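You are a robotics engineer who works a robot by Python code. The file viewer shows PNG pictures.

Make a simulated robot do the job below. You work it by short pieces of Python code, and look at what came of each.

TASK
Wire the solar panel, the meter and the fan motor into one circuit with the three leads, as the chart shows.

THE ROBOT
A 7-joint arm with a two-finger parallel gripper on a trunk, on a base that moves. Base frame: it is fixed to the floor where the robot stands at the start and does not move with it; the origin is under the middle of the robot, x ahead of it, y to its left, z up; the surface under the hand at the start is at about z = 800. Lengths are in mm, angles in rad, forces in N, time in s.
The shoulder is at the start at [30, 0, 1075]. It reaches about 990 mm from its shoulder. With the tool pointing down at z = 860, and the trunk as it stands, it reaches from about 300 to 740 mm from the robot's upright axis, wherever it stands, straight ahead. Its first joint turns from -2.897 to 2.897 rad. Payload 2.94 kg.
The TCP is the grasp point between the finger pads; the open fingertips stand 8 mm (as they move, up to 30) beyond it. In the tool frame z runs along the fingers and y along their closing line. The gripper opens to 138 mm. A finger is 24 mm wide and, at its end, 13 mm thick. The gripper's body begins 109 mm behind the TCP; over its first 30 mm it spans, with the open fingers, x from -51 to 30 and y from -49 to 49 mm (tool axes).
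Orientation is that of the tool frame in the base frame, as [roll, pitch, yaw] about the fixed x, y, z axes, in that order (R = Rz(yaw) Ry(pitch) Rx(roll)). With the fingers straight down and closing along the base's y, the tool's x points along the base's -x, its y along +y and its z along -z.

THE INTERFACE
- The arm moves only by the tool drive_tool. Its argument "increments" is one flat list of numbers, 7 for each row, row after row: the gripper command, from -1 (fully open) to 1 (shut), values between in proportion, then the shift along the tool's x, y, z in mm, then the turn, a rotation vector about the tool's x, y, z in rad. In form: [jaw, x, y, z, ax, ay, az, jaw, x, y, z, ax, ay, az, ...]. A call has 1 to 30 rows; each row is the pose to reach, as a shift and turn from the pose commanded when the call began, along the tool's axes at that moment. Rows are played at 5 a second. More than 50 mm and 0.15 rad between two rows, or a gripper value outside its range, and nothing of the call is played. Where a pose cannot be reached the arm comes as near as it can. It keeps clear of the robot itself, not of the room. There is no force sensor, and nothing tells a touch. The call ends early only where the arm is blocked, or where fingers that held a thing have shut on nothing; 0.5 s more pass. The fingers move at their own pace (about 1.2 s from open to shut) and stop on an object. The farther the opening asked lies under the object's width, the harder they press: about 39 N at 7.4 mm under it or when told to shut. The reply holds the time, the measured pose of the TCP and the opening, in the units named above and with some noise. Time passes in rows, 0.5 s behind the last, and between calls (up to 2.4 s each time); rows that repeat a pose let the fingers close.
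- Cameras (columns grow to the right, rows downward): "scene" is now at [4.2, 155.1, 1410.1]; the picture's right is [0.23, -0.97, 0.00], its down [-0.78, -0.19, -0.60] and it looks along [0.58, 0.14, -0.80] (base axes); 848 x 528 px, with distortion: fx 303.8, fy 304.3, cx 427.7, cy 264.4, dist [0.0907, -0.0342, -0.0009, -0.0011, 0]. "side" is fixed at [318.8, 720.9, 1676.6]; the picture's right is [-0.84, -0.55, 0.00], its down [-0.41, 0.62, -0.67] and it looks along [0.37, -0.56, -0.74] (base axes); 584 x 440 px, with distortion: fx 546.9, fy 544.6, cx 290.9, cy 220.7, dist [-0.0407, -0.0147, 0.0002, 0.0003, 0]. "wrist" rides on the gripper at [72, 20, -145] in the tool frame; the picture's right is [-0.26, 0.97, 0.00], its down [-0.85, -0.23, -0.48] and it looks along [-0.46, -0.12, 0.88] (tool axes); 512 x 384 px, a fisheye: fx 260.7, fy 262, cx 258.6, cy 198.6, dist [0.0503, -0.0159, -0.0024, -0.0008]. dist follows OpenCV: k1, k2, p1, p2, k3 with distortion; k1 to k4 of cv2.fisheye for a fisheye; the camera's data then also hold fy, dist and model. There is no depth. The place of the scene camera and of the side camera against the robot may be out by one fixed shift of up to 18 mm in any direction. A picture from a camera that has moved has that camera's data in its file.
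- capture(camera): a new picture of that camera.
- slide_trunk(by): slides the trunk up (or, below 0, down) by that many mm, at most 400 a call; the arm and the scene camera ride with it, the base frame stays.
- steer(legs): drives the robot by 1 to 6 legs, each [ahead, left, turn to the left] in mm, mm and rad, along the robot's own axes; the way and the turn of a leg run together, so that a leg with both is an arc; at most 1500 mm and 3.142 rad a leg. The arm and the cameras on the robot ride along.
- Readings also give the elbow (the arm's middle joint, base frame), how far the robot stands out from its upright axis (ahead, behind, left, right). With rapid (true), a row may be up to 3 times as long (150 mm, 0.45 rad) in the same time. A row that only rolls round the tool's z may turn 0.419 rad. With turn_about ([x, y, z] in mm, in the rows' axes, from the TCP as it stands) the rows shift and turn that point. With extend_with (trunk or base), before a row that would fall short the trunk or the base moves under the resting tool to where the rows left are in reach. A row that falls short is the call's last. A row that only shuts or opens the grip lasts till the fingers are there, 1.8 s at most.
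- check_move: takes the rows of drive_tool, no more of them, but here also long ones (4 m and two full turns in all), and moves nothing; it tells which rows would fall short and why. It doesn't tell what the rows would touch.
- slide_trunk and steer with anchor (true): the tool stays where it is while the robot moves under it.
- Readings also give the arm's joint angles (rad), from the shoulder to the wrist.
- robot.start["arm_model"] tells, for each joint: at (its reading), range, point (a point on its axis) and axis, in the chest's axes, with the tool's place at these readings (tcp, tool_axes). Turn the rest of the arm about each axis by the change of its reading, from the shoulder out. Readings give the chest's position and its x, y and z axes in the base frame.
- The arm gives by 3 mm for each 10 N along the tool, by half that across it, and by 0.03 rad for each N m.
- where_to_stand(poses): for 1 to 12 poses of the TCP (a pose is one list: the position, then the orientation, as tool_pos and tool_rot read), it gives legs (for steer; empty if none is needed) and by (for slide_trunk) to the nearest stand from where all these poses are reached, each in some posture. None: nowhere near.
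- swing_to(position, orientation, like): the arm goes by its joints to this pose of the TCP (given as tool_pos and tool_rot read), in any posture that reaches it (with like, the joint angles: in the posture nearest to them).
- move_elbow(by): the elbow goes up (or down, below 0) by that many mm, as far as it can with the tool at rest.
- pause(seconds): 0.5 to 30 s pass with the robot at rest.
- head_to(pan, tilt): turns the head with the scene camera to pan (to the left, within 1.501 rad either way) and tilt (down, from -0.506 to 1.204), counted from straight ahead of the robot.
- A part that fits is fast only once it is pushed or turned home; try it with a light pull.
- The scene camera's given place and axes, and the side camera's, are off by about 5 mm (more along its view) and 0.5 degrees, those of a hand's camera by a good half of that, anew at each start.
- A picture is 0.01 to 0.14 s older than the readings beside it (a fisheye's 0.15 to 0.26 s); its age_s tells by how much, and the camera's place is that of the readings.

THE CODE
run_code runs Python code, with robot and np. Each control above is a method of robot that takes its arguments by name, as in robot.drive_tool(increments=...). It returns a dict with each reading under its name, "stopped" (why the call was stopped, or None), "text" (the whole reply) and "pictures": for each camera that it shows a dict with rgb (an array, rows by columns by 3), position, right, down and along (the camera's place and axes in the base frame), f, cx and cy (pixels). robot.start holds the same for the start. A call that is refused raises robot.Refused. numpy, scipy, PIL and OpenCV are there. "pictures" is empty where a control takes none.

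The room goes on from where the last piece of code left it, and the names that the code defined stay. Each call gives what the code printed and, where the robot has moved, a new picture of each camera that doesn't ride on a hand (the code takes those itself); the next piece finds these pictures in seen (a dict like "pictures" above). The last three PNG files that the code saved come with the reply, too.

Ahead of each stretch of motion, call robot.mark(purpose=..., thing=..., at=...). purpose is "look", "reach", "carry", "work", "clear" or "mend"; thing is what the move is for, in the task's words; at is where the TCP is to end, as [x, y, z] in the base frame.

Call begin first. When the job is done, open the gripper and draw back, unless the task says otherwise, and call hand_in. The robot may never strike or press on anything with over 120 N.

Request:
begin()

```text
The code runs in /workdir/runs/start0.
t: 0.0
tool_pos: [333.7, 236.3, 1203.3]
tool_rot: [-3.131, -0.013, 3.139]
opening: 137.9
joint angles: [0.241, 0.03, 0.927, 1.534, -0.023, 1.609, 0.688]
elbow: [65.9, 16.2, 1433.6]
trunk travel left (down, up): [-295.0, 159.0]
robot x, y, heading: [-2.7, 4.1, 0.006]
stands out: [388.0, 283.0, 330.0, 283.0]
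chest position: [0.7, -0.7, 1075.6]
chest axes: [[1.0, 0.0, 0.0], [0.0, 1.0, 0.0], [0.0, 0.0, 1.0]]
head pan, tilt: [0.236, 0.934]
at 0 s; pictures: scene, side
```

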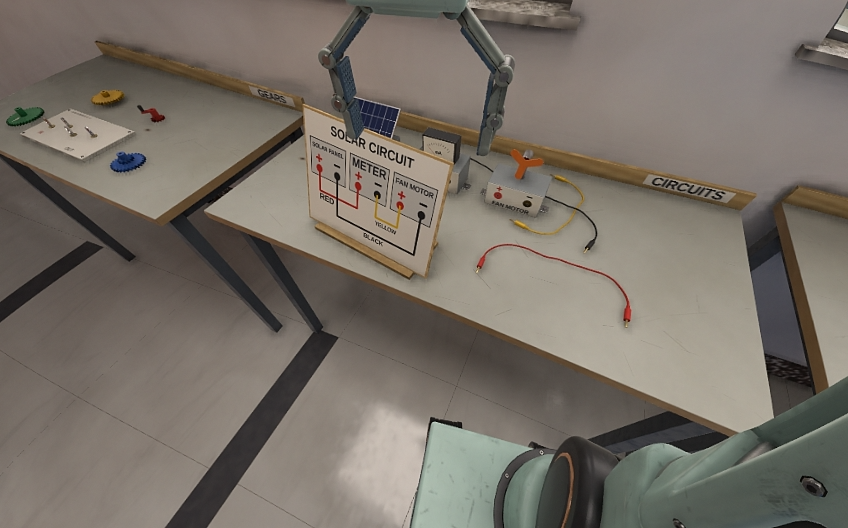

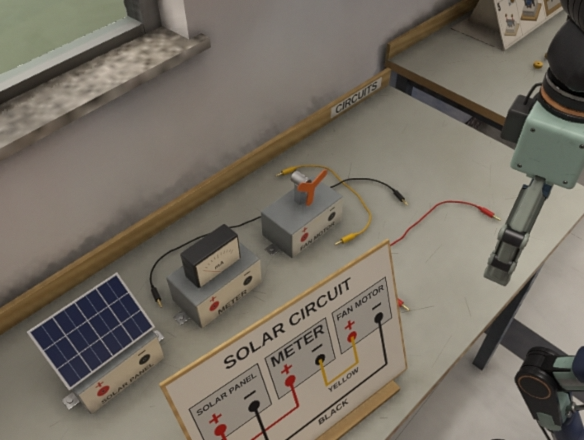

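```python
import numpy as np, cv2
from PIL import Image
s=robot.start
print(s.keys())
for k,v in s.items():
    if k not in('pictures',): print(k,v)
for k,p in s['pictures'].items():
    print(k,{a:b for a,b in p.items() if a!='rgb'})
def save(im,name,crop=None,z=1):
    if crop: im=im[crop[1]:crop[3],crop[0]:crop[2]]
    if z!=1: im=cv2.resize(im,None,fx=z,fy=z,interpolation=cv2.INTER_CUBIC)
    Image.fromarray(im).save(name)
sc=robot.capture(camera='scene'); print(sc.keys())
save(s['pictures']['scene']['rgb'],'a.png',(280,80,680,350),4)
save(s['pictures']['side']['rgb'],'b.png',(0,140,540,440),3)
w=robot.capture(camera='wrist')
save(w['pictures']['wrist']['rgb'],'c.png',None,2)
print({a:b for a,b in w['pictures']['wrist'].items() if a!='rgb'})
```

```text
dict_keys(['stopped', 'text', 't', 'tool_pos', 'tool_rot', 'opening', 'joint angles', 'elbow', 'trunk travel left (down, up)', 'robot x, y, heading', 'stands out', 'chest position', 'chest axes', 'head pan, tilt', 'pictures', 'arm_model'])
stopped None
text t: 0.0
tool_pos: [333.7, 236.3, 1203.3]
tool_rot: [-3.131, -0.013, 3.139]
opening: 137.9
joint angles: [0.241, 0.03, 0.927, 1.534, -0.023, 1.609, 0.688]
elbow: [65.9, 16.2, 1433.6]
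trunk travel left (down, up): [-295.0, 159.0]
robot x, y, heading: [-2.7, 4.1, 0.006]
stands out: [388.0, 283.0, 330.0, 283.0]
chest position: [0.7, -0.7, 1075.6]
chest axes: [[1.0, 0.0, 0.0], [0.0, 1.0, 0.0], [0.0, 0.0, 1.0]]
head pan, tilt: [0.236, 0.934]
t 0.0
tool_pos [333.7, 236.3, 1203.3]
tool_rot [-3.131, -0.013, 3.139]
opening 137.9
joint angles [0.241, 0.03, 0.927, 1.534, -0.023, 1.609, 0.688]
elbow [65.9, 16.2, 1433.6]
trunk travel left (down, up) [-295.0, 159.0]
robot x, y, heading [-2.7, 4.1, 0.006]
stands out [388.0, 283.0, 330.0, 283.0]
chest position [0.7, -0.7, 1075.6]
chest axes [[1.0, 0.0, 0.0], [0.0, 1.0, 0.0], [0.0, 0.0, 1.0]]
head pan, tilt [0.236, 0.934]
arm_model {'at': [0.24103, 0.02967, 0.92642, 1.53467, -0.02269, 1.6085, 0.68818], 'range': [[-2.86234, 2.86234], [-1.46608, 2.05949], [-2.56563, 2.56563], [0.03491, 2.56563], [-2.86234, 2.86234], [-2.00713, 2.00713], [-3.00197, 3.00197]], 'point': [[30.0, 0.0, -140.0], [30.0, 0.0, 0.0], [33.1, -0.8, 108.0], [66.8, 19.1, 359.2], [153.6, 88.9, 395.5], [337.9, 239.4, 399.9], [336.8, 238.6, 329.9]], 'axis': [[0.0, 0.0, -1.0], [0.2387, 0.9711, 0.0], [0.0287, -0.0071, 0.9996], [-0.6326, 0.7741, 0.0237], [0.7745, 0.6323, 0.0184], [-0.6324, 0.7746, 0.0009], [-0.0156, -0.0115, -0.9998]], 'slides': [False, False, False, False, False, False, False], 'tcp': [333.7, 236.3, 127.9], 'tool_axes': [[-0.9999, 0.0036, 0.0155], [0.0034, 0.9999, -0.0116], [-0.0156, -0.0115, -0.9998]]}
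scene {'position': array([   4.2,  155.1, 1410.1]), 'right': array([ 0.2334, -0.9724,  0.    ]), 'down': array([-0.7812, -0.1875, -0.5954]), 'along': array([ 0.579 ,  0.139 , -0.8034]), 'f': 303.8, 'cx': 427.7, 'cy': 264.4, 'fy': 304.3, 'dist': array([ 0.0907, -0.0342, -0.0009, -0.0011,  0.    ]), 'model': 'radial', 'age_s': 0.102}
wrist {'position': array([ 263.3,  257.3, 1347.3]), 'right': array([ 0.2653,  0.9641, -0.0167]), 'down': array([ 0.8547, -0.2271,  0.4668]), 'along': array([ 0.4462, -0.1382, -0.8842]), 'f': 260.7, 'cx': 258.6, 'cy': 198.6, 'fy': 262.0, 'dist': array([ 0.0503, -0.0159, -0.0024, -0.0008]), 'model': 'fisheye', 'age_s': 0.216}
side {'position': array([ 318.8,  720.9, 1676.6]), 'right': array([-0.8381, -0.5456,  0.    ]), 'down': array([-0.4051,  0.6224, -0.6697]), 'along': array([ 0.3654, -0.5613, -0.7426]), 'f': 546.9, 'cx': 290.9, 'cy': 220.7, 'fy': 544.6, 'dist': array([-0.0407, -0.0147,  0.0002,  0.0003,  0.    ]), 'model': 'radial', 'age_s': 0.125}
dict_keys(['stopped', 'text', 'taken', 'pictures'])
{'position': array([ 263.3,  257.3, 1347.3]), 'right': array([ 0.2653,  0.9641, -0.0167]), 'down': array([ 0.8547, -0.2271,  0.4668]), 'along': array([ 0.4462, -0.1382, -0.8842]), 'f': 260.7, 'cx': 258.6, 'cy': 198.6, 'fy': 262.0, 'dist': array([ 0.0503, -0.0159, -0.0024, -0.0008]), 'model': 'fisheye', 'age_s': 0.216}
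at 0 s; pictures: a.png, b.png, c.png
```

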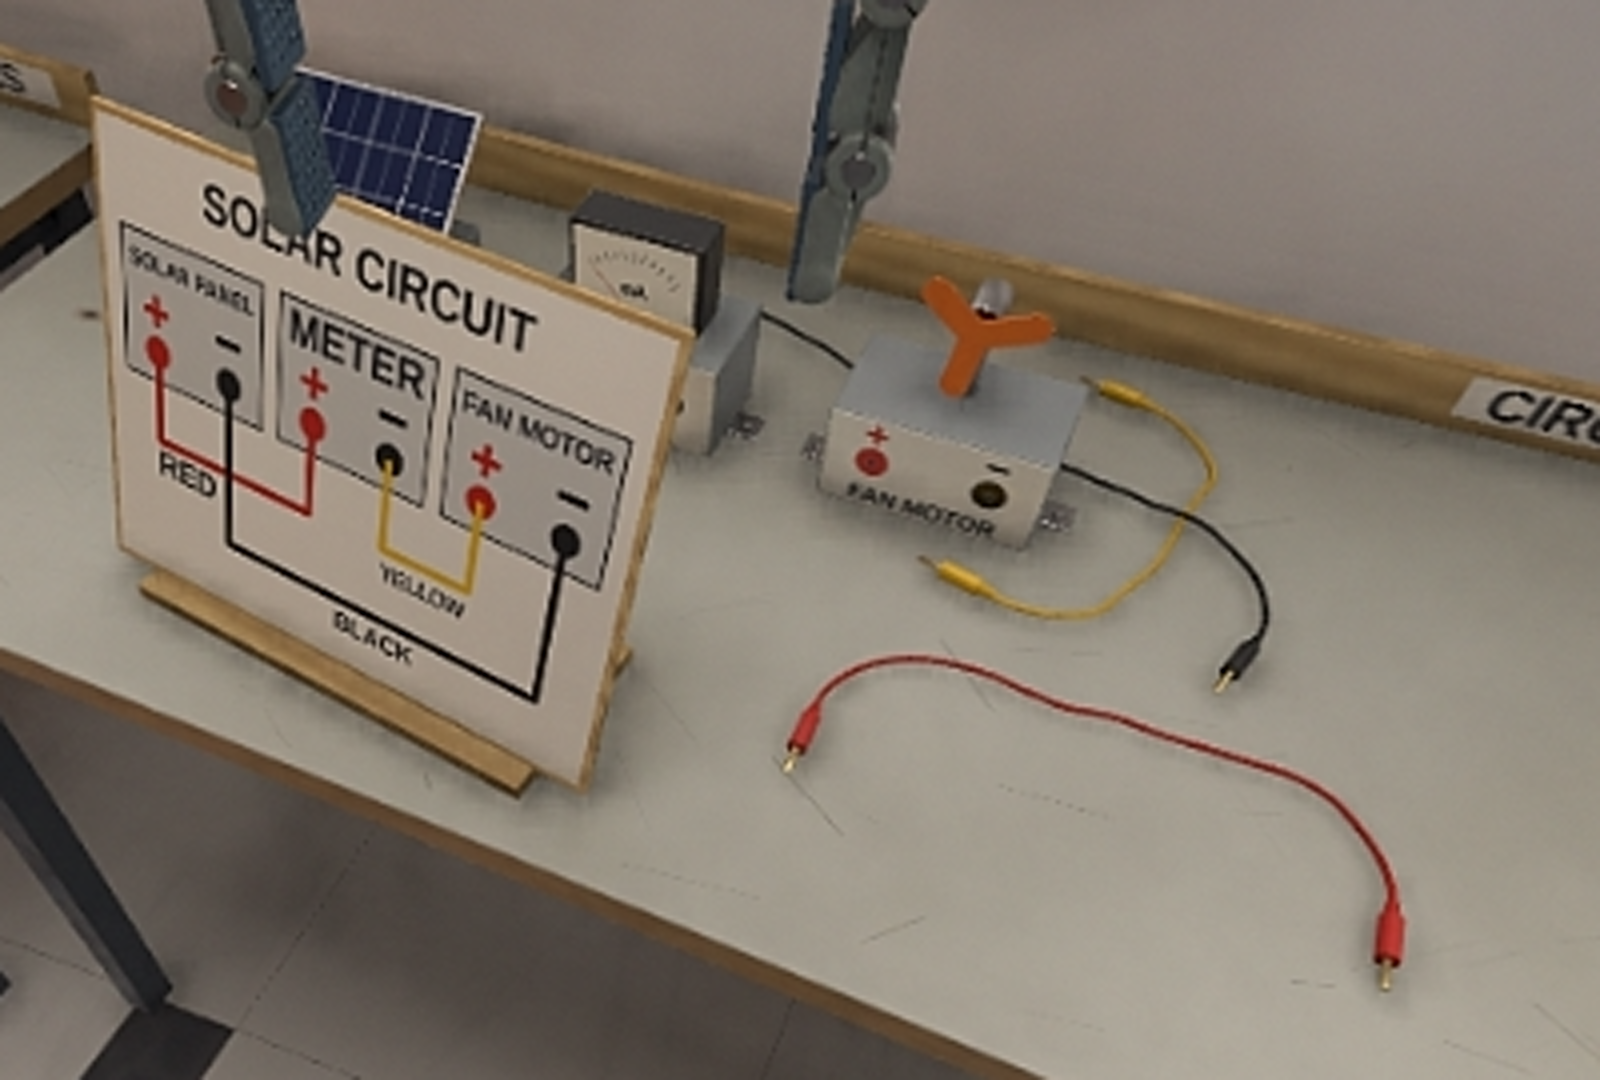

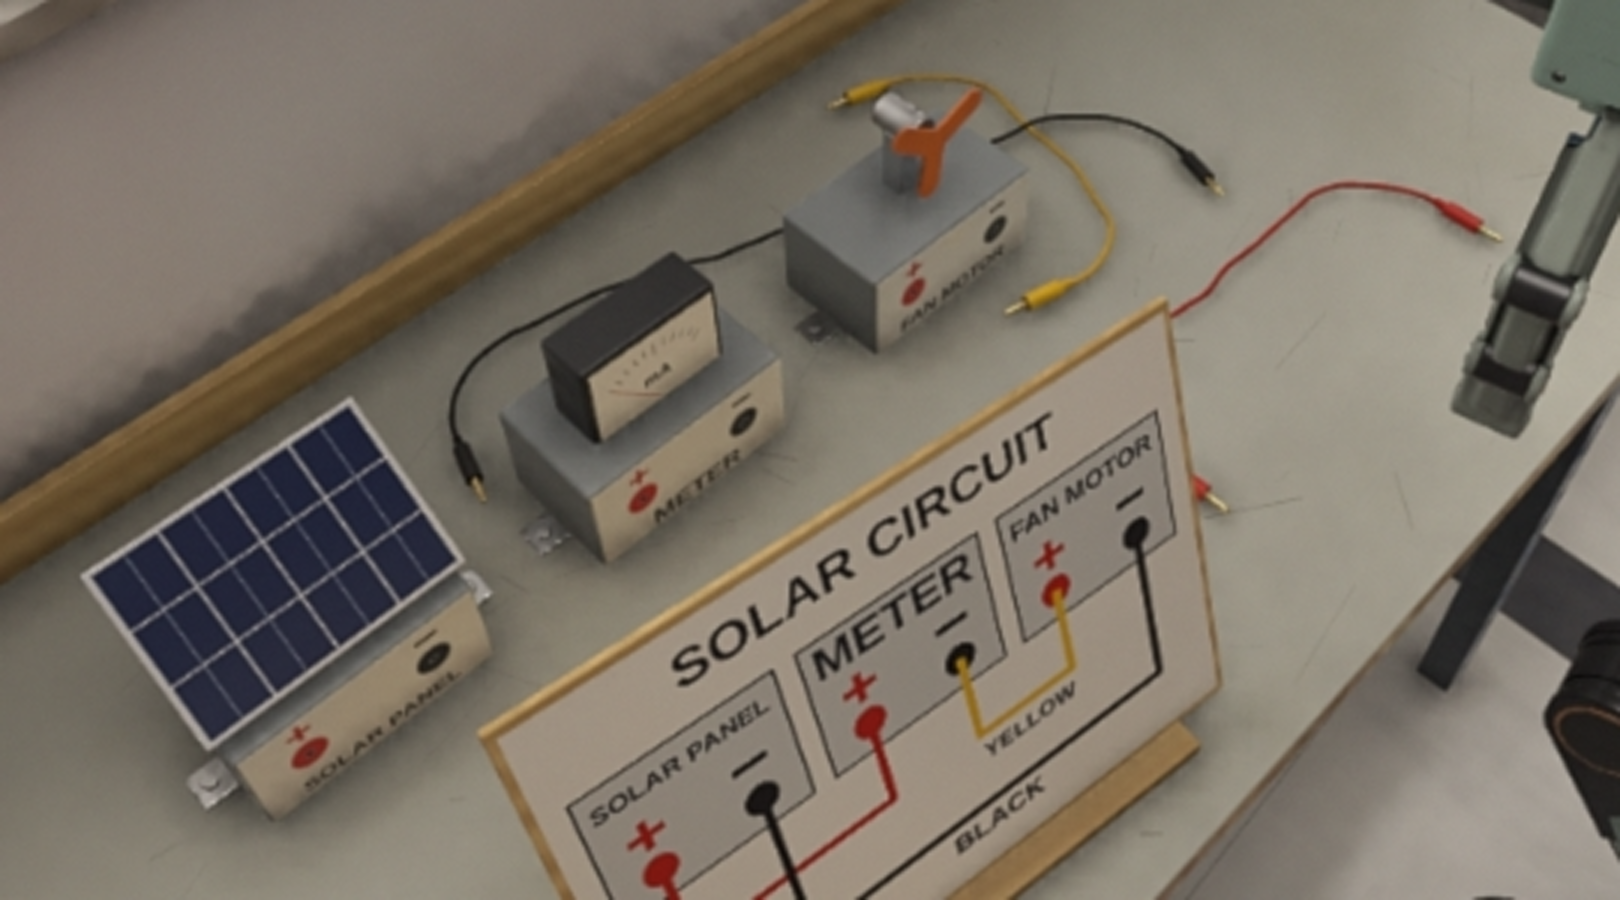

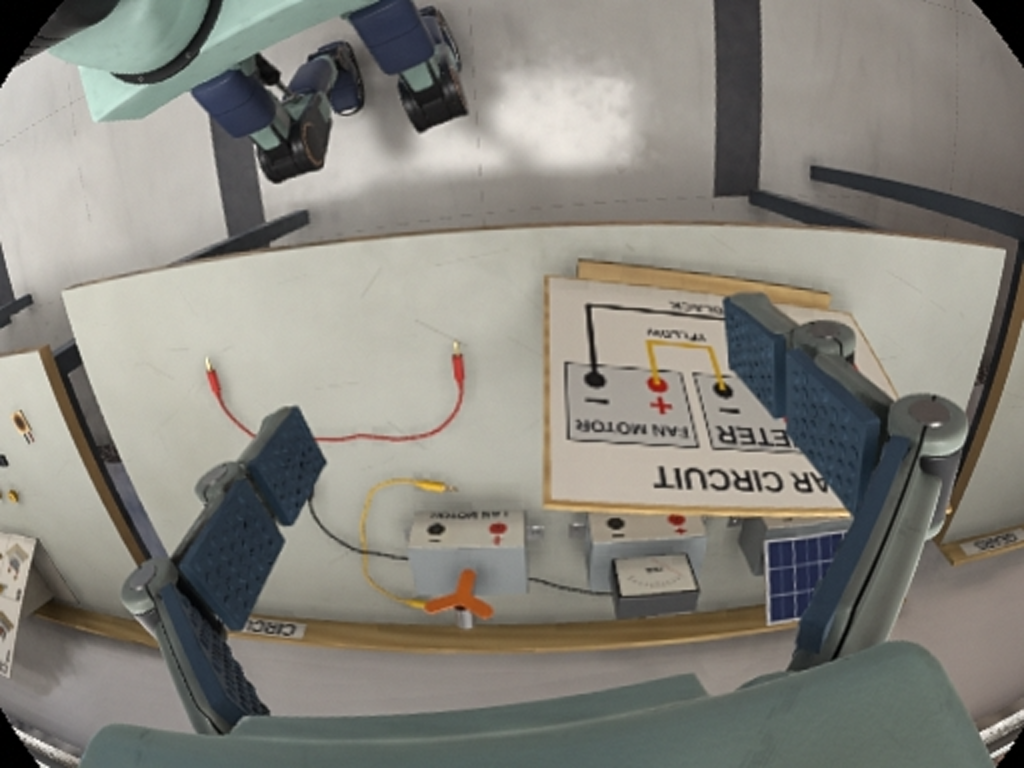

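```python
from scipy.spatial.transform import Rotation as Rot
np.set_printoptions(precision=1,suppress=True,linewidth=150)
def Kof(p): return np.array([[p['f'],0,p['cx']],[0,p['fy'],p['cy']],[0,0,1.]])
def Rof(p):
    R=np.array([p['right'],p['down'],p['along']],float).T
    u,_,vt=np.linalg.svd(R); return u@vt
def ray(p,uv):
    uv=np.array(uv,float).reshape(1,1,2)
    if p['model']=='fisheye': n=cv2.fisheye.undistortPoints(uv,Kof(p),np.array(p['dist'],float).reshape(4,1))
    else: n=cv2.undistortPointsIter(uv,Kof(p),np.array(p['dist'],float),None,None,(3,100,1e-9))
    d=Rof(p)@np.array([n[0,0,0],n[0,0,1],1.]); return np.array(p['position'],float),d/np.linalg.norm(d)
def proj(p,X):
    X=np.array(X,float).reshape(-1,3); c=(X-p['position'])@Rof(p)
    if p['model']=='fisheye': uv,_=cv2.fisheye.projectPoints(c.reshape(-1,1,3),np.zeros(3),np.zeros(3),Kof(p),np.array(p['dist'],float).reshape(4,1))
    else: uv,_=cv2.projectPoints(c.reshape(-1,1,3),np.zeros(3),np.zeros(3),Kof(p),np.array(p['dist'],float))
    return uv.reshape(-1,2).squeeze()
def onz(p,uv,z):
    o,d=ray(p,uv); return o+d*(z-o[2])/d[2]
def tri(obs):
    A=np.zeros((3,3));b=np.zeros(3);rs=[ray(p,uv) for p,uv in obs]
    for o,d in rs:
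        M=np.eye(3)-np.outer(d,d);A+=M;b+=M@o
    X=np.linalg.solve(A,b)
    return X,np.array([np.linalg.norm(np.cross(X-o,d)) for o,d in rs])
def avg(cam,n=6):
    ps=[robot.capture(camera=cam)['pictures'][cam] for i in range(n)]
    p=dict(ps[-1]); p['rgb']=np.mean([q['rgb'].astype(float) for q in ps],0).round().astype(np.uint8)
    for k in('position','right','down','along'): p[k]=np.mean([q[k] for q in ps],0)
    return p
def zoom(p,name,crop,z,step=10,pts=None,gam=1):
    im=p['rgb'][crop[1]:crop[3],crop[0]:crop[2]]
    if gam!=1: im=(255*(im/255.)**gam).astype(np.uint8)
    im=cv2.resize(im,None,fx=z,fy=z,interpolation=cv2.INTER_CUBIC).copy()
    for u in range((crop[0]//step+1)*step,crop[2],step):
        x=int((u-crop[0]+.5)*z); cv2.line(im,(x,0),(x,8),(0,255,255),1); cv2.putText(im,str(u),(x-12,20),0,.4,(0,255,255),1)
    for v in range((crop[1]//step+1)*step,crop[3],step):
        y=int((v-crop[1]+.5)*z); cv2.line(im,(0,y),(8,y),(0,255,255),1); cv2.putText(im,str(v),(10,y+4),0,.4,(0,255,255),1)
    if pts is not None:
        for u,v in np.array(pts).reshape(-1,2):
            cv2.drawMarker(im,(int((u-crop[0]+.5)*z),int((v-crop[1]+.5)*z)),(0,255,0),cv2.MARKER_CROSS,9,1)
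    Image.fromarray(im).save(name)
S0=avg('scene');D0=avg('side');W0=avg('wrist')
fa=lambda x,y:(280+(x+.5)/4-.5,80+(y+.5)/4-.5)
fb=lambda x,y:((x+.5)/3-.5,140+(y+.5)/3-.5)
fc=lambda x,y:((x+.5)/2-.5,(y+.5)/2-.5)
pts={'fan+':[(871,461),(912,291),(499,528)],'fan-':[(988,494),(994,229),(436,529)],
'met+':[None,(643,498),(678,520)],'met-':[None,(742,421),(616,524)],
'redtipR':[(1386,988),(1501,239),(208,358)],'redtipL':[(788,771),(1226,510),(457,342)],
'yeltipN':[(921,560),(1006,313),(457,489)],'yeltipF':[(1080,379),(829,105),None],'blktip':[(1217,690),(1222,193),None],
'chartTR':[(694,333),(1163,298),(546,506)],'chartTL':[(93,97),(481,735),None],'chartBR':[(584,790),(1220,686),(546,277)],
'panelTR':[(482,116),(352,399),(768,624)],'meterTFR':[(698,258),(713,292),(617,597)]}
for k,v in pts.items():
    obs=[(p,f(*q)) for p,f,q in zip((S0,D0,W0),(fa,fb,fc),v) if q]
    print(k,*tri(obs), tri(obs[:2])[0] if len(obs)==3 else '')
zoom(D0,'a.png',(20,250,220,430),7)
zoom(D0,'b.png',(200,150,420,320),7)
zoom(S0,'c.png',(460,140,660,340),6)
```

```text
fan+ [680.7 116.8 853.2] [5.4 3.1 8.3] [678.8 121.5 853.3]
fan- [662.8  39.3 854.7] [4.9 3.8 8.5] [661.9  43.8 853.9]
met+ [738.  335.3 842.3] [5.8 5.8] 
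met- [722.3 255.2 840.6] [5.7 5.7] 
redtipR [ 372.9 -176.7  819. ] [2.2 3.8 5.8] [ 370.1 -174.   819.3]
redtipL [442.  134.3 813.7] [5.4 3.7 8.8] [438.1 138.5 814.9]
yeltipN [633.2  72.  817. ] [5.  3.3 8.2] [631.1  76.2 816.3]
yeltipF [843.6 -23.2 822. ] [1.8 1.8] 
blktip [ 555.7 -105.8  819.1] [0.3 0.3] 
chartTR [ 480.1  217.6 1075. ] [4.6 2.3 6.7] [ 478.5  221.1 1074.8]
chartTL [ 598.7  569.5 1076.4] [2.5 2.5] 
chartBR [394.9 247.9 819.6] [ 5.8  5.  10. ] [390.1 252.7 823.2]
panelTR [846.8 428.7 962.1] [ 9.   2.4 11. ] [839.9 434.5 966.8]
meterTFR [735.5 249.7 949.7] [ 9.3  4.2 13.1] [731.3 257.5 951.7]
at 0 s; pictures: a.png, b.png, c.png
```

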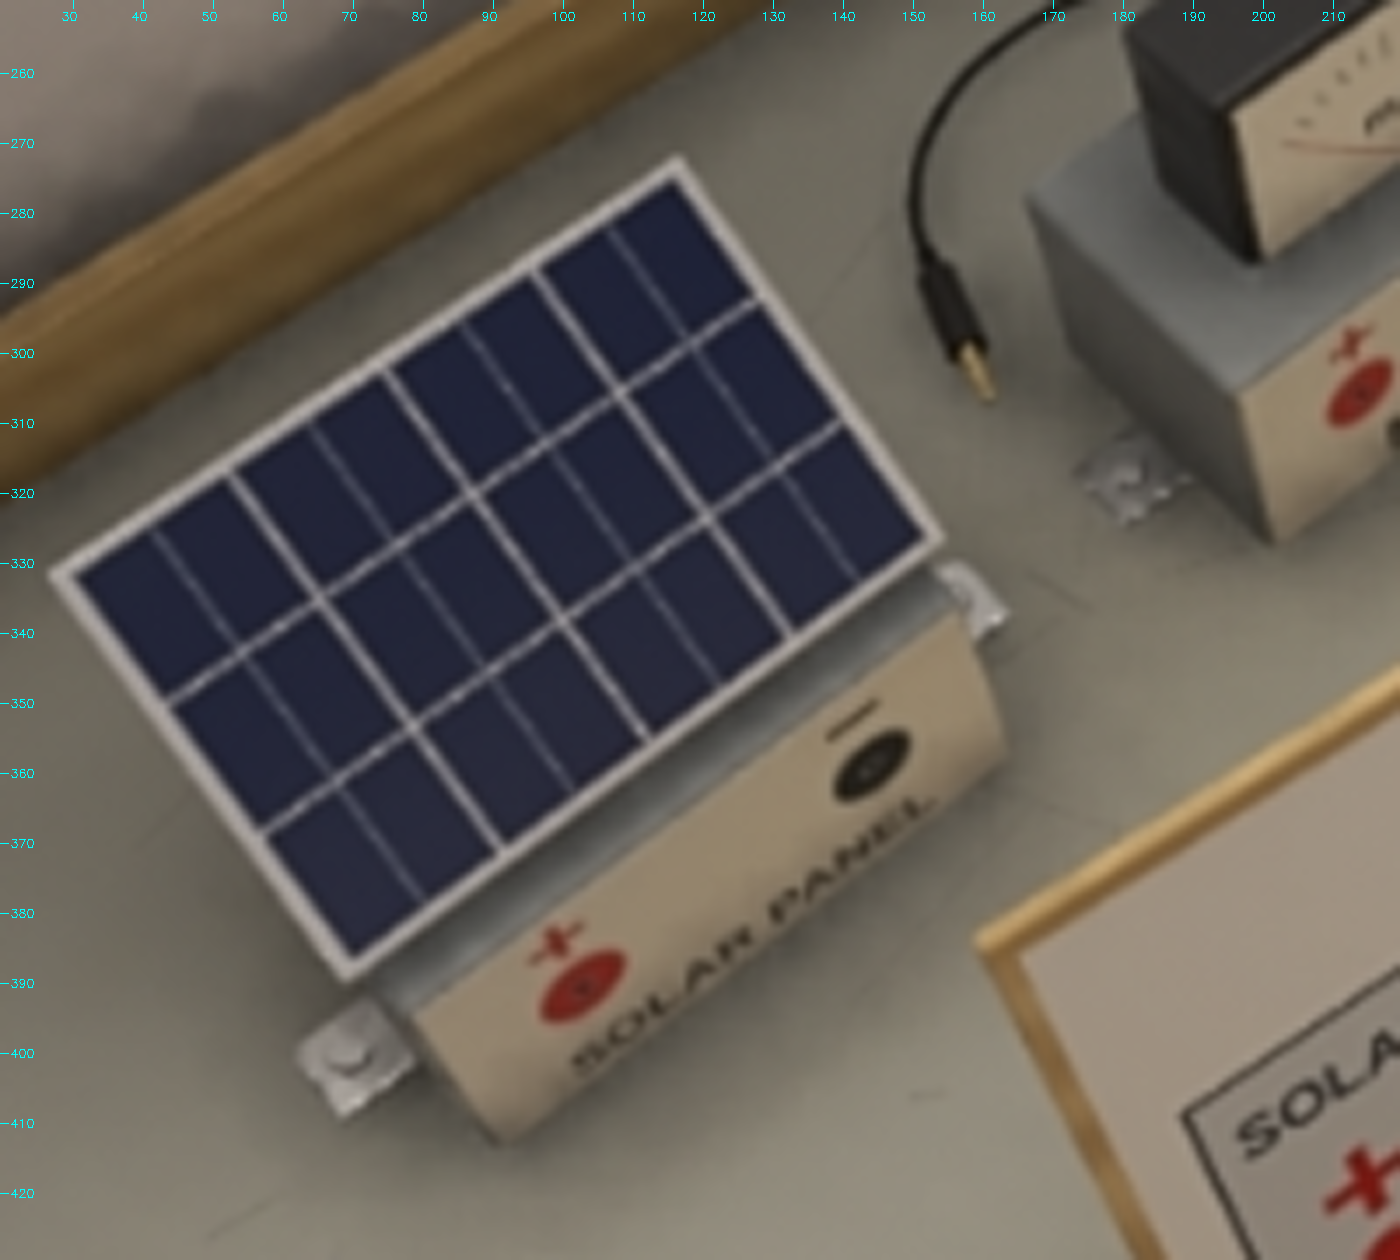

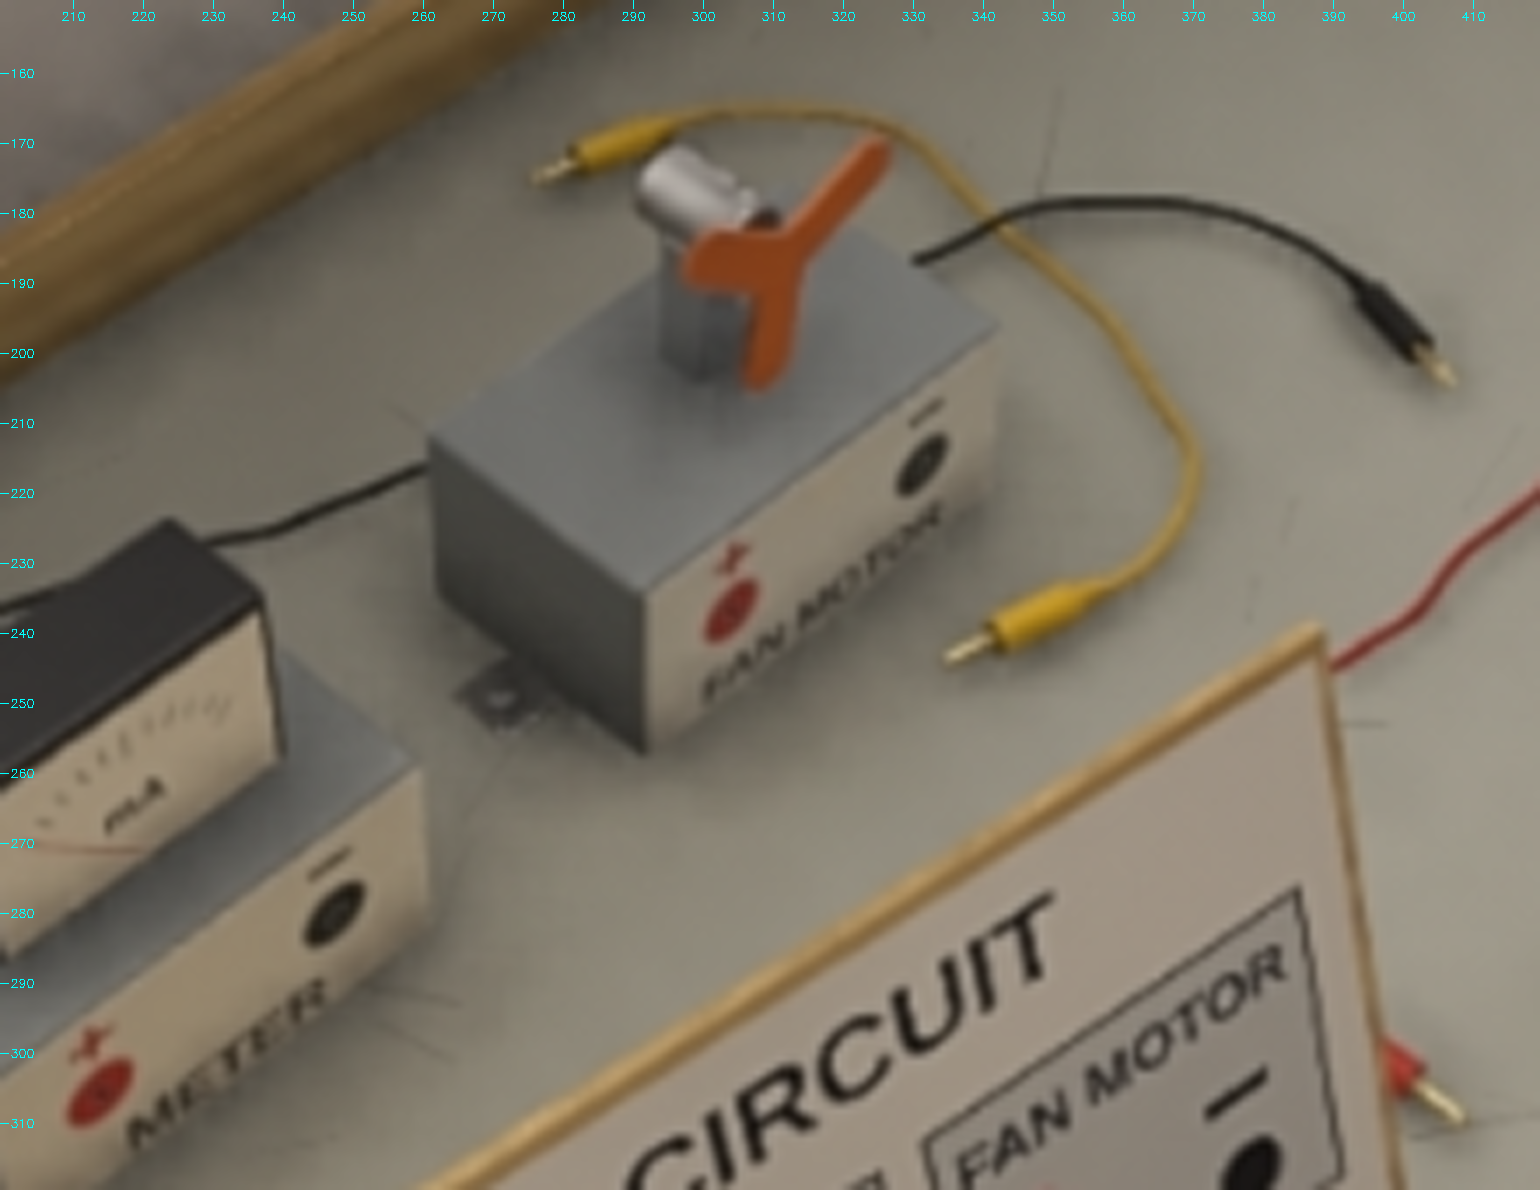

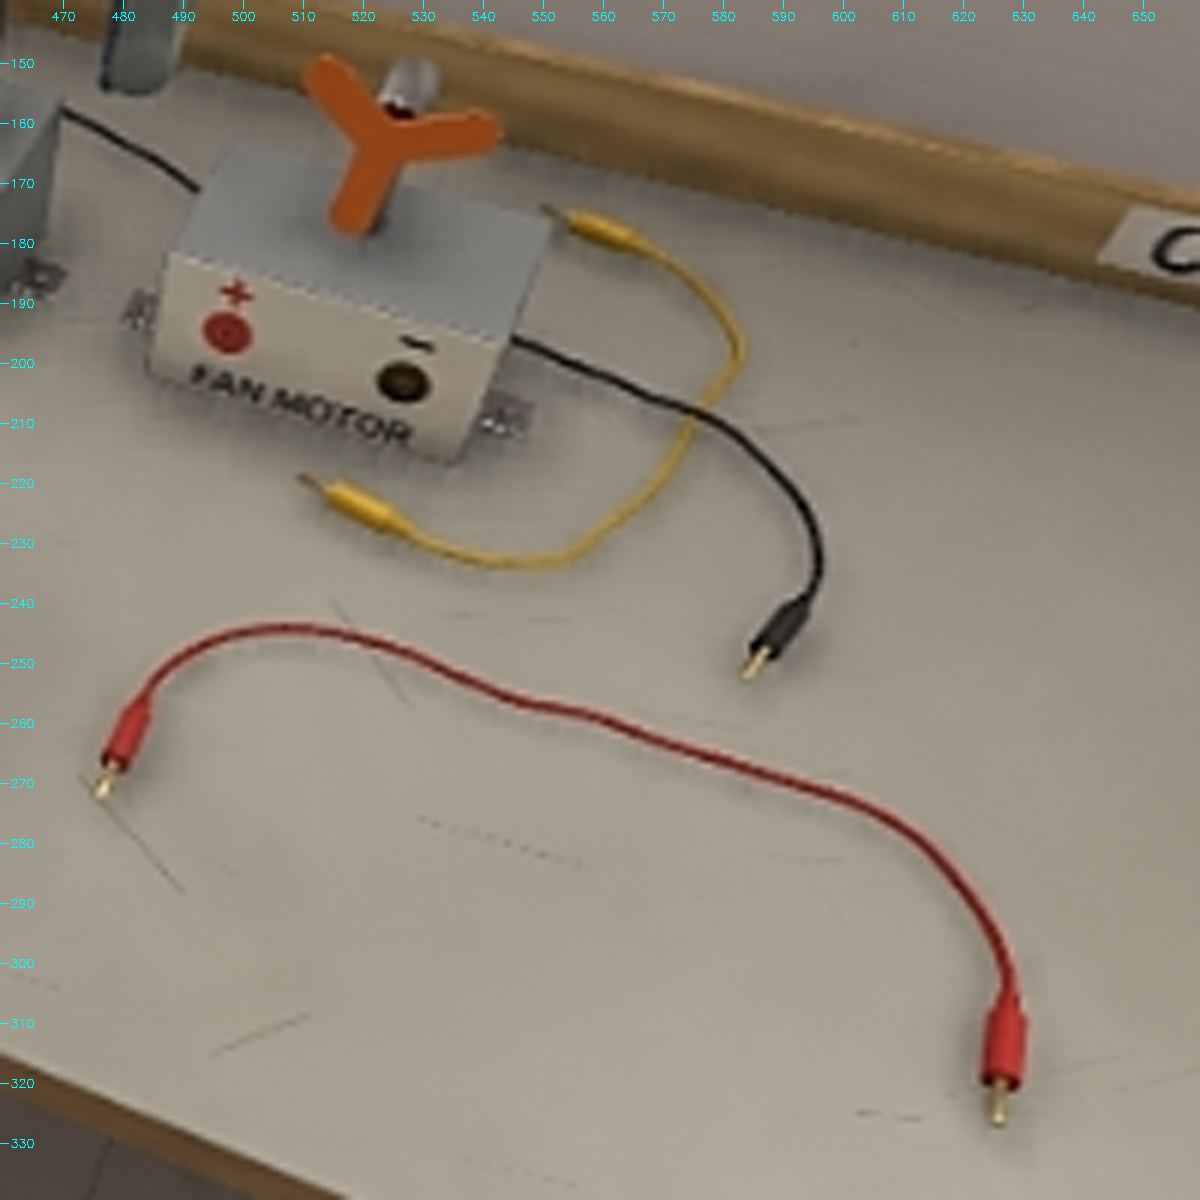

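```python
zoom(W0,'a.png',(90,150,300,330),7)
zoom(W0,'b.png',(260,120,470,330),6)
def ortho(p,z,xr=(250,1050),yr=(-350,750),s=1.):
    xs=np.arange(xr[1],xr[0],-s);ys=np.arange(yr[1],yr[0],-s)
    X,Y=np.meshgrid(xs,ys,indexing='ij');P=np.stack([X,Y,np.full_like(X,z)],-1).reshape(-1,3)
    uv=proj(p,P).reshape(X.shape+(2,)).astype(np.float32)
    im=cv2.remap(p['rgb'],uv[...,0],uv[...,1],cv2.INTER_CUBIC)
    st=100 if s>=.6 else (20 if s>.15 else 10)
    for x in range(int(xr[0]//st+1)*st,int(xr[1]),st):
        r=int((xr[1]-x)/s);cv2.line(im,(0,r),(10,r),(0,255,255));cv2.putText(im,str(x),(12,r+4),0,.4,(0,255,255))
    for y in range(int(yr[0]//st+1)*st,int(yr[1]),st):
        c=int((yr[1]-y)/s);cv2.line(im,(c,0),(c,10),(0,255,255));cv2.putText(im,str(y),(c-12,22),0,.4,(0,255,255))
    return im
save(np.vstack([ortho(D0,812),ortho(S0,812)]),'c.png')
```

```text
at 0 s; pictures: a.png, b.png, c.png
```

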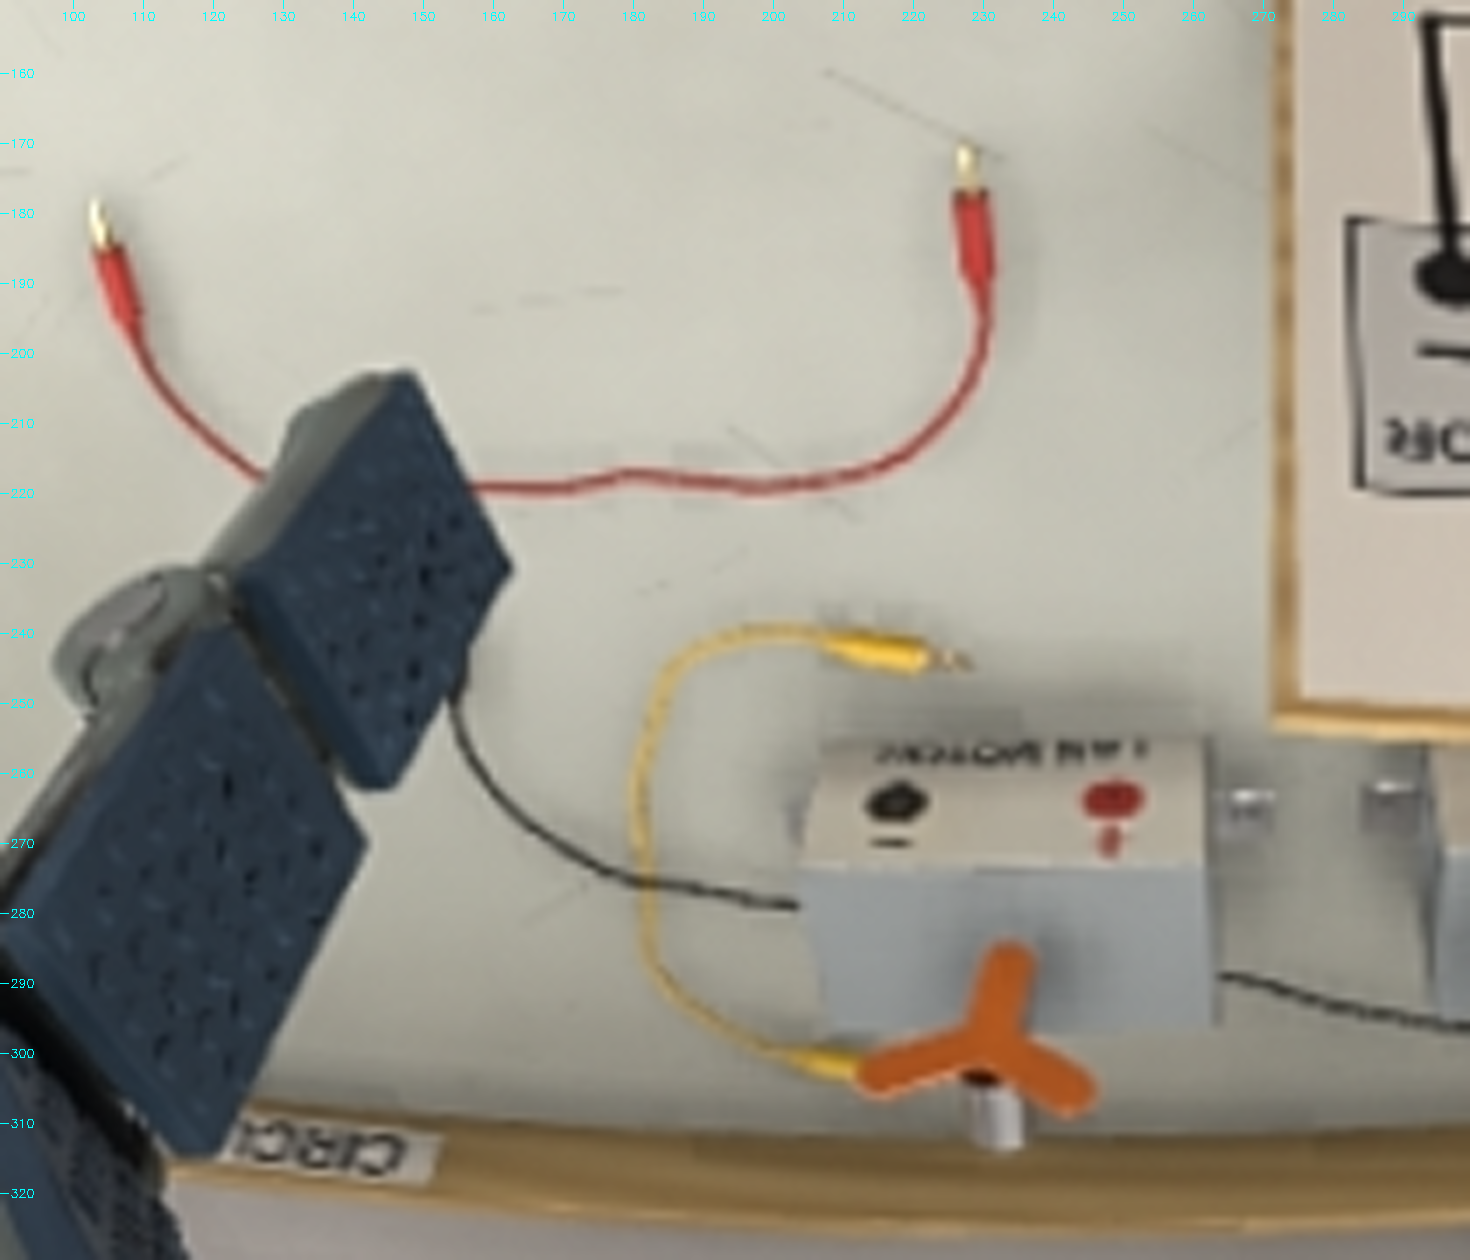

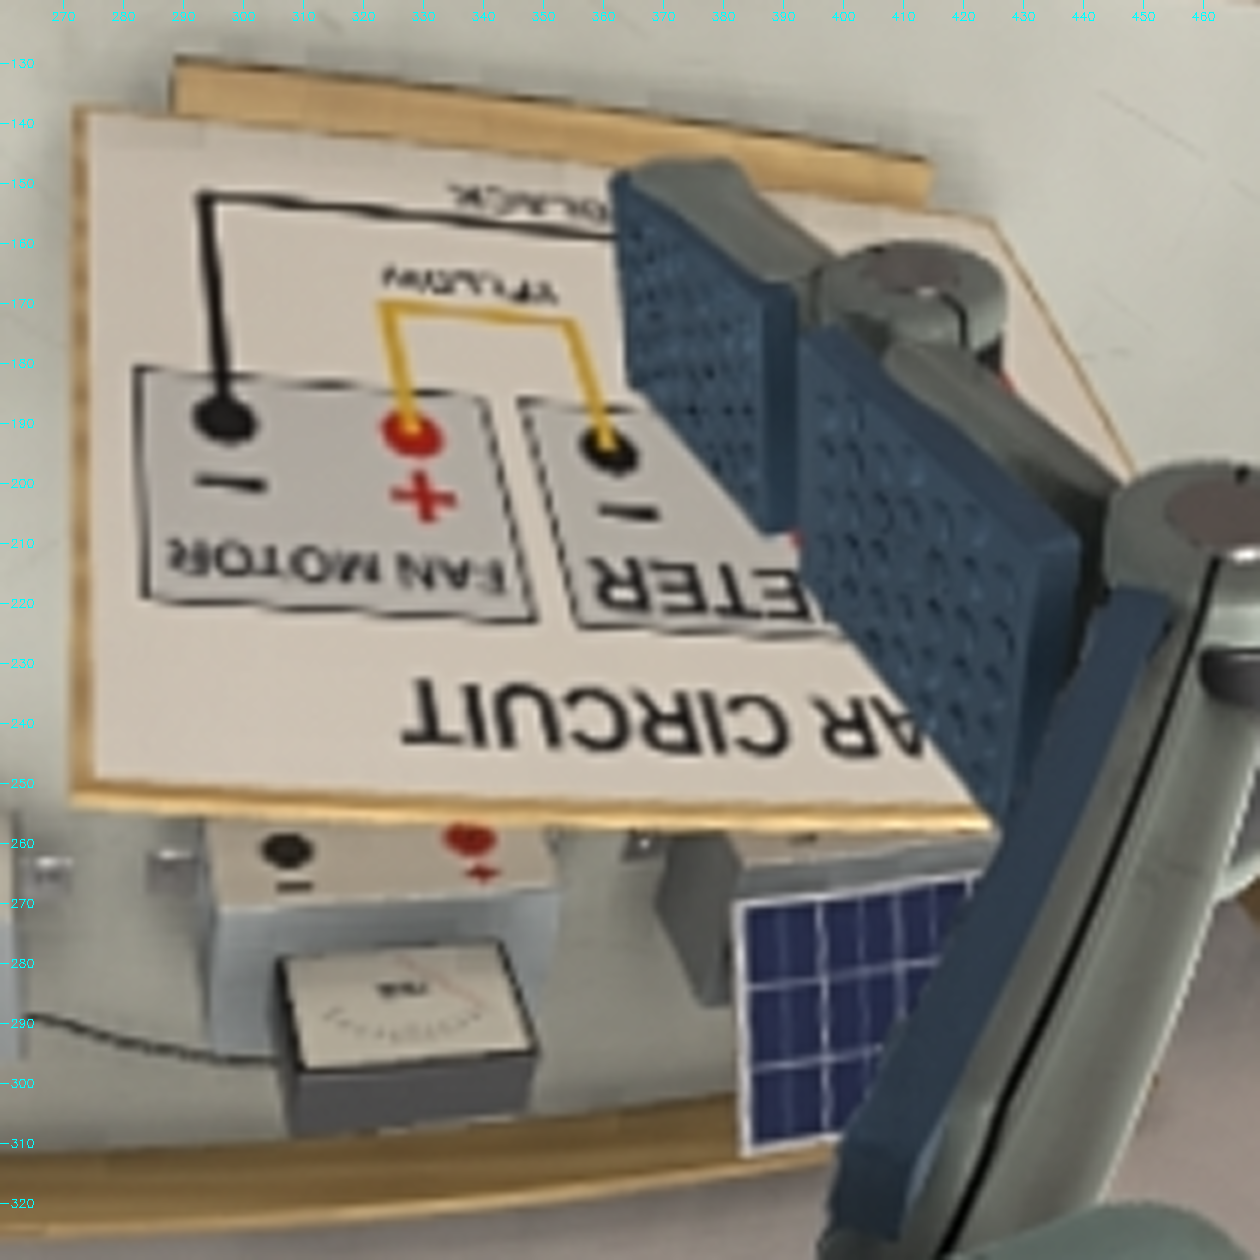

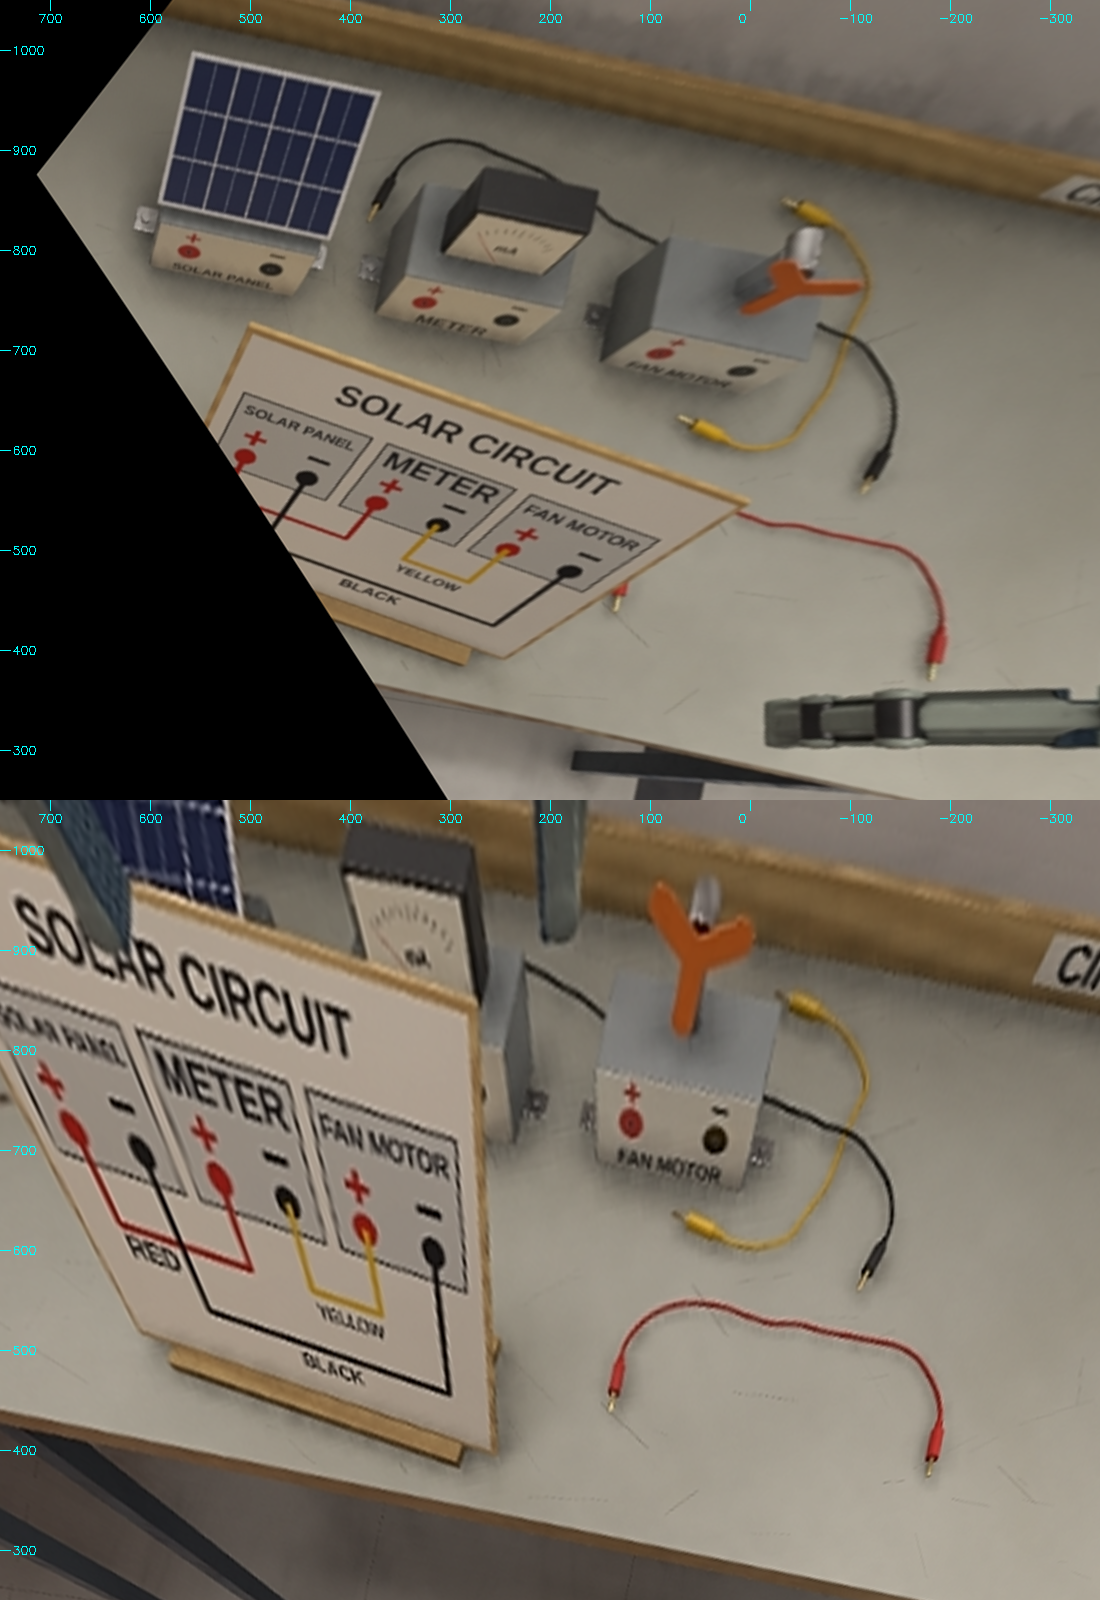

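```python
zoom(S0,'a.png',(300,0,540,170),6)
zoom(D0,'b.png',(440,0,584,440),3,20)
zoom(W0,'c.png',(0,0,300,160),5,20)
def Rtool(head,tilt=0.):
    # plug heading (deg) = tool -x ; tilt: hand leans toward the cable side
    h=np.radians(head);t=np.radians(tilt)
    f=np.array([np.cos(h),np.sin(h),0]);up=np.array([0,0,1.])
    z=-up*np.cos(t)+f*np.sin(t); x=-f*np.cos(t)-up*np.sin(t); y=np.cross(z,x)
    return np.array([x,y,z]).T
def rpy(R): return Rot.from_matrix(R).as_euler('xyz')
def pose(p,head,tilt): return [float(a) for a in list(p)+list(rpy(Rtool(head,tilt)))]
P=[pose((470,130,835),168,8),pose((580,-125,835),150,8),pose((755,565,870),-13,8),pose((650,45,870),-13,8),pose((620,40,835),68,8)]
print(robot.where_to_stand(poses=P))
print(robot.where_to_stand(poses=P[2:3]))
print(robot.where_to_stand(poses=[pose((858,368,835),155,5)]))
print(robot.where_to_stand(poses=[pose((838,-60,835),62,5)]))
```

```text
{'stopped': None, 'text': 'legs: [[225.0, 300.0, 0.0], [0.0, 0.0, -0.262]]\nby: 0.0', 'legs': [[225.0, 300.0, 0.0], [0.0, 0.0, -0.262]], 'by': 0.0, 'pictures': {}}
{'stopped': None, 'text': 'legs: [[225.0, 375.0, 0.0]]\nby: 0.0', 'legs': [[225.0, 375.0, 0.0]], 'by': 0.0, 'pictures': {}}
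{'stopped': None, 'text': 'legs: [[225.0, 375.0, 0.0]]\nby: 0.0', 'legs': [[225.0, 375.0, 0.0]], 'by': 0.0, 'pictures': {}}
{'stopped': None, 'text': 'legs: [[150.0, 0.0, 0.0], [0.0, 0.0, -0.262]]\nby: 0.0', 'legs': [[150.0, 0.0, 0.0], [0.0, 0.0, -0.262]], 'by': 0.0, 'pictures': {}}
at 0 s; pictures: scene, side, a.png, b.png, c.png
```

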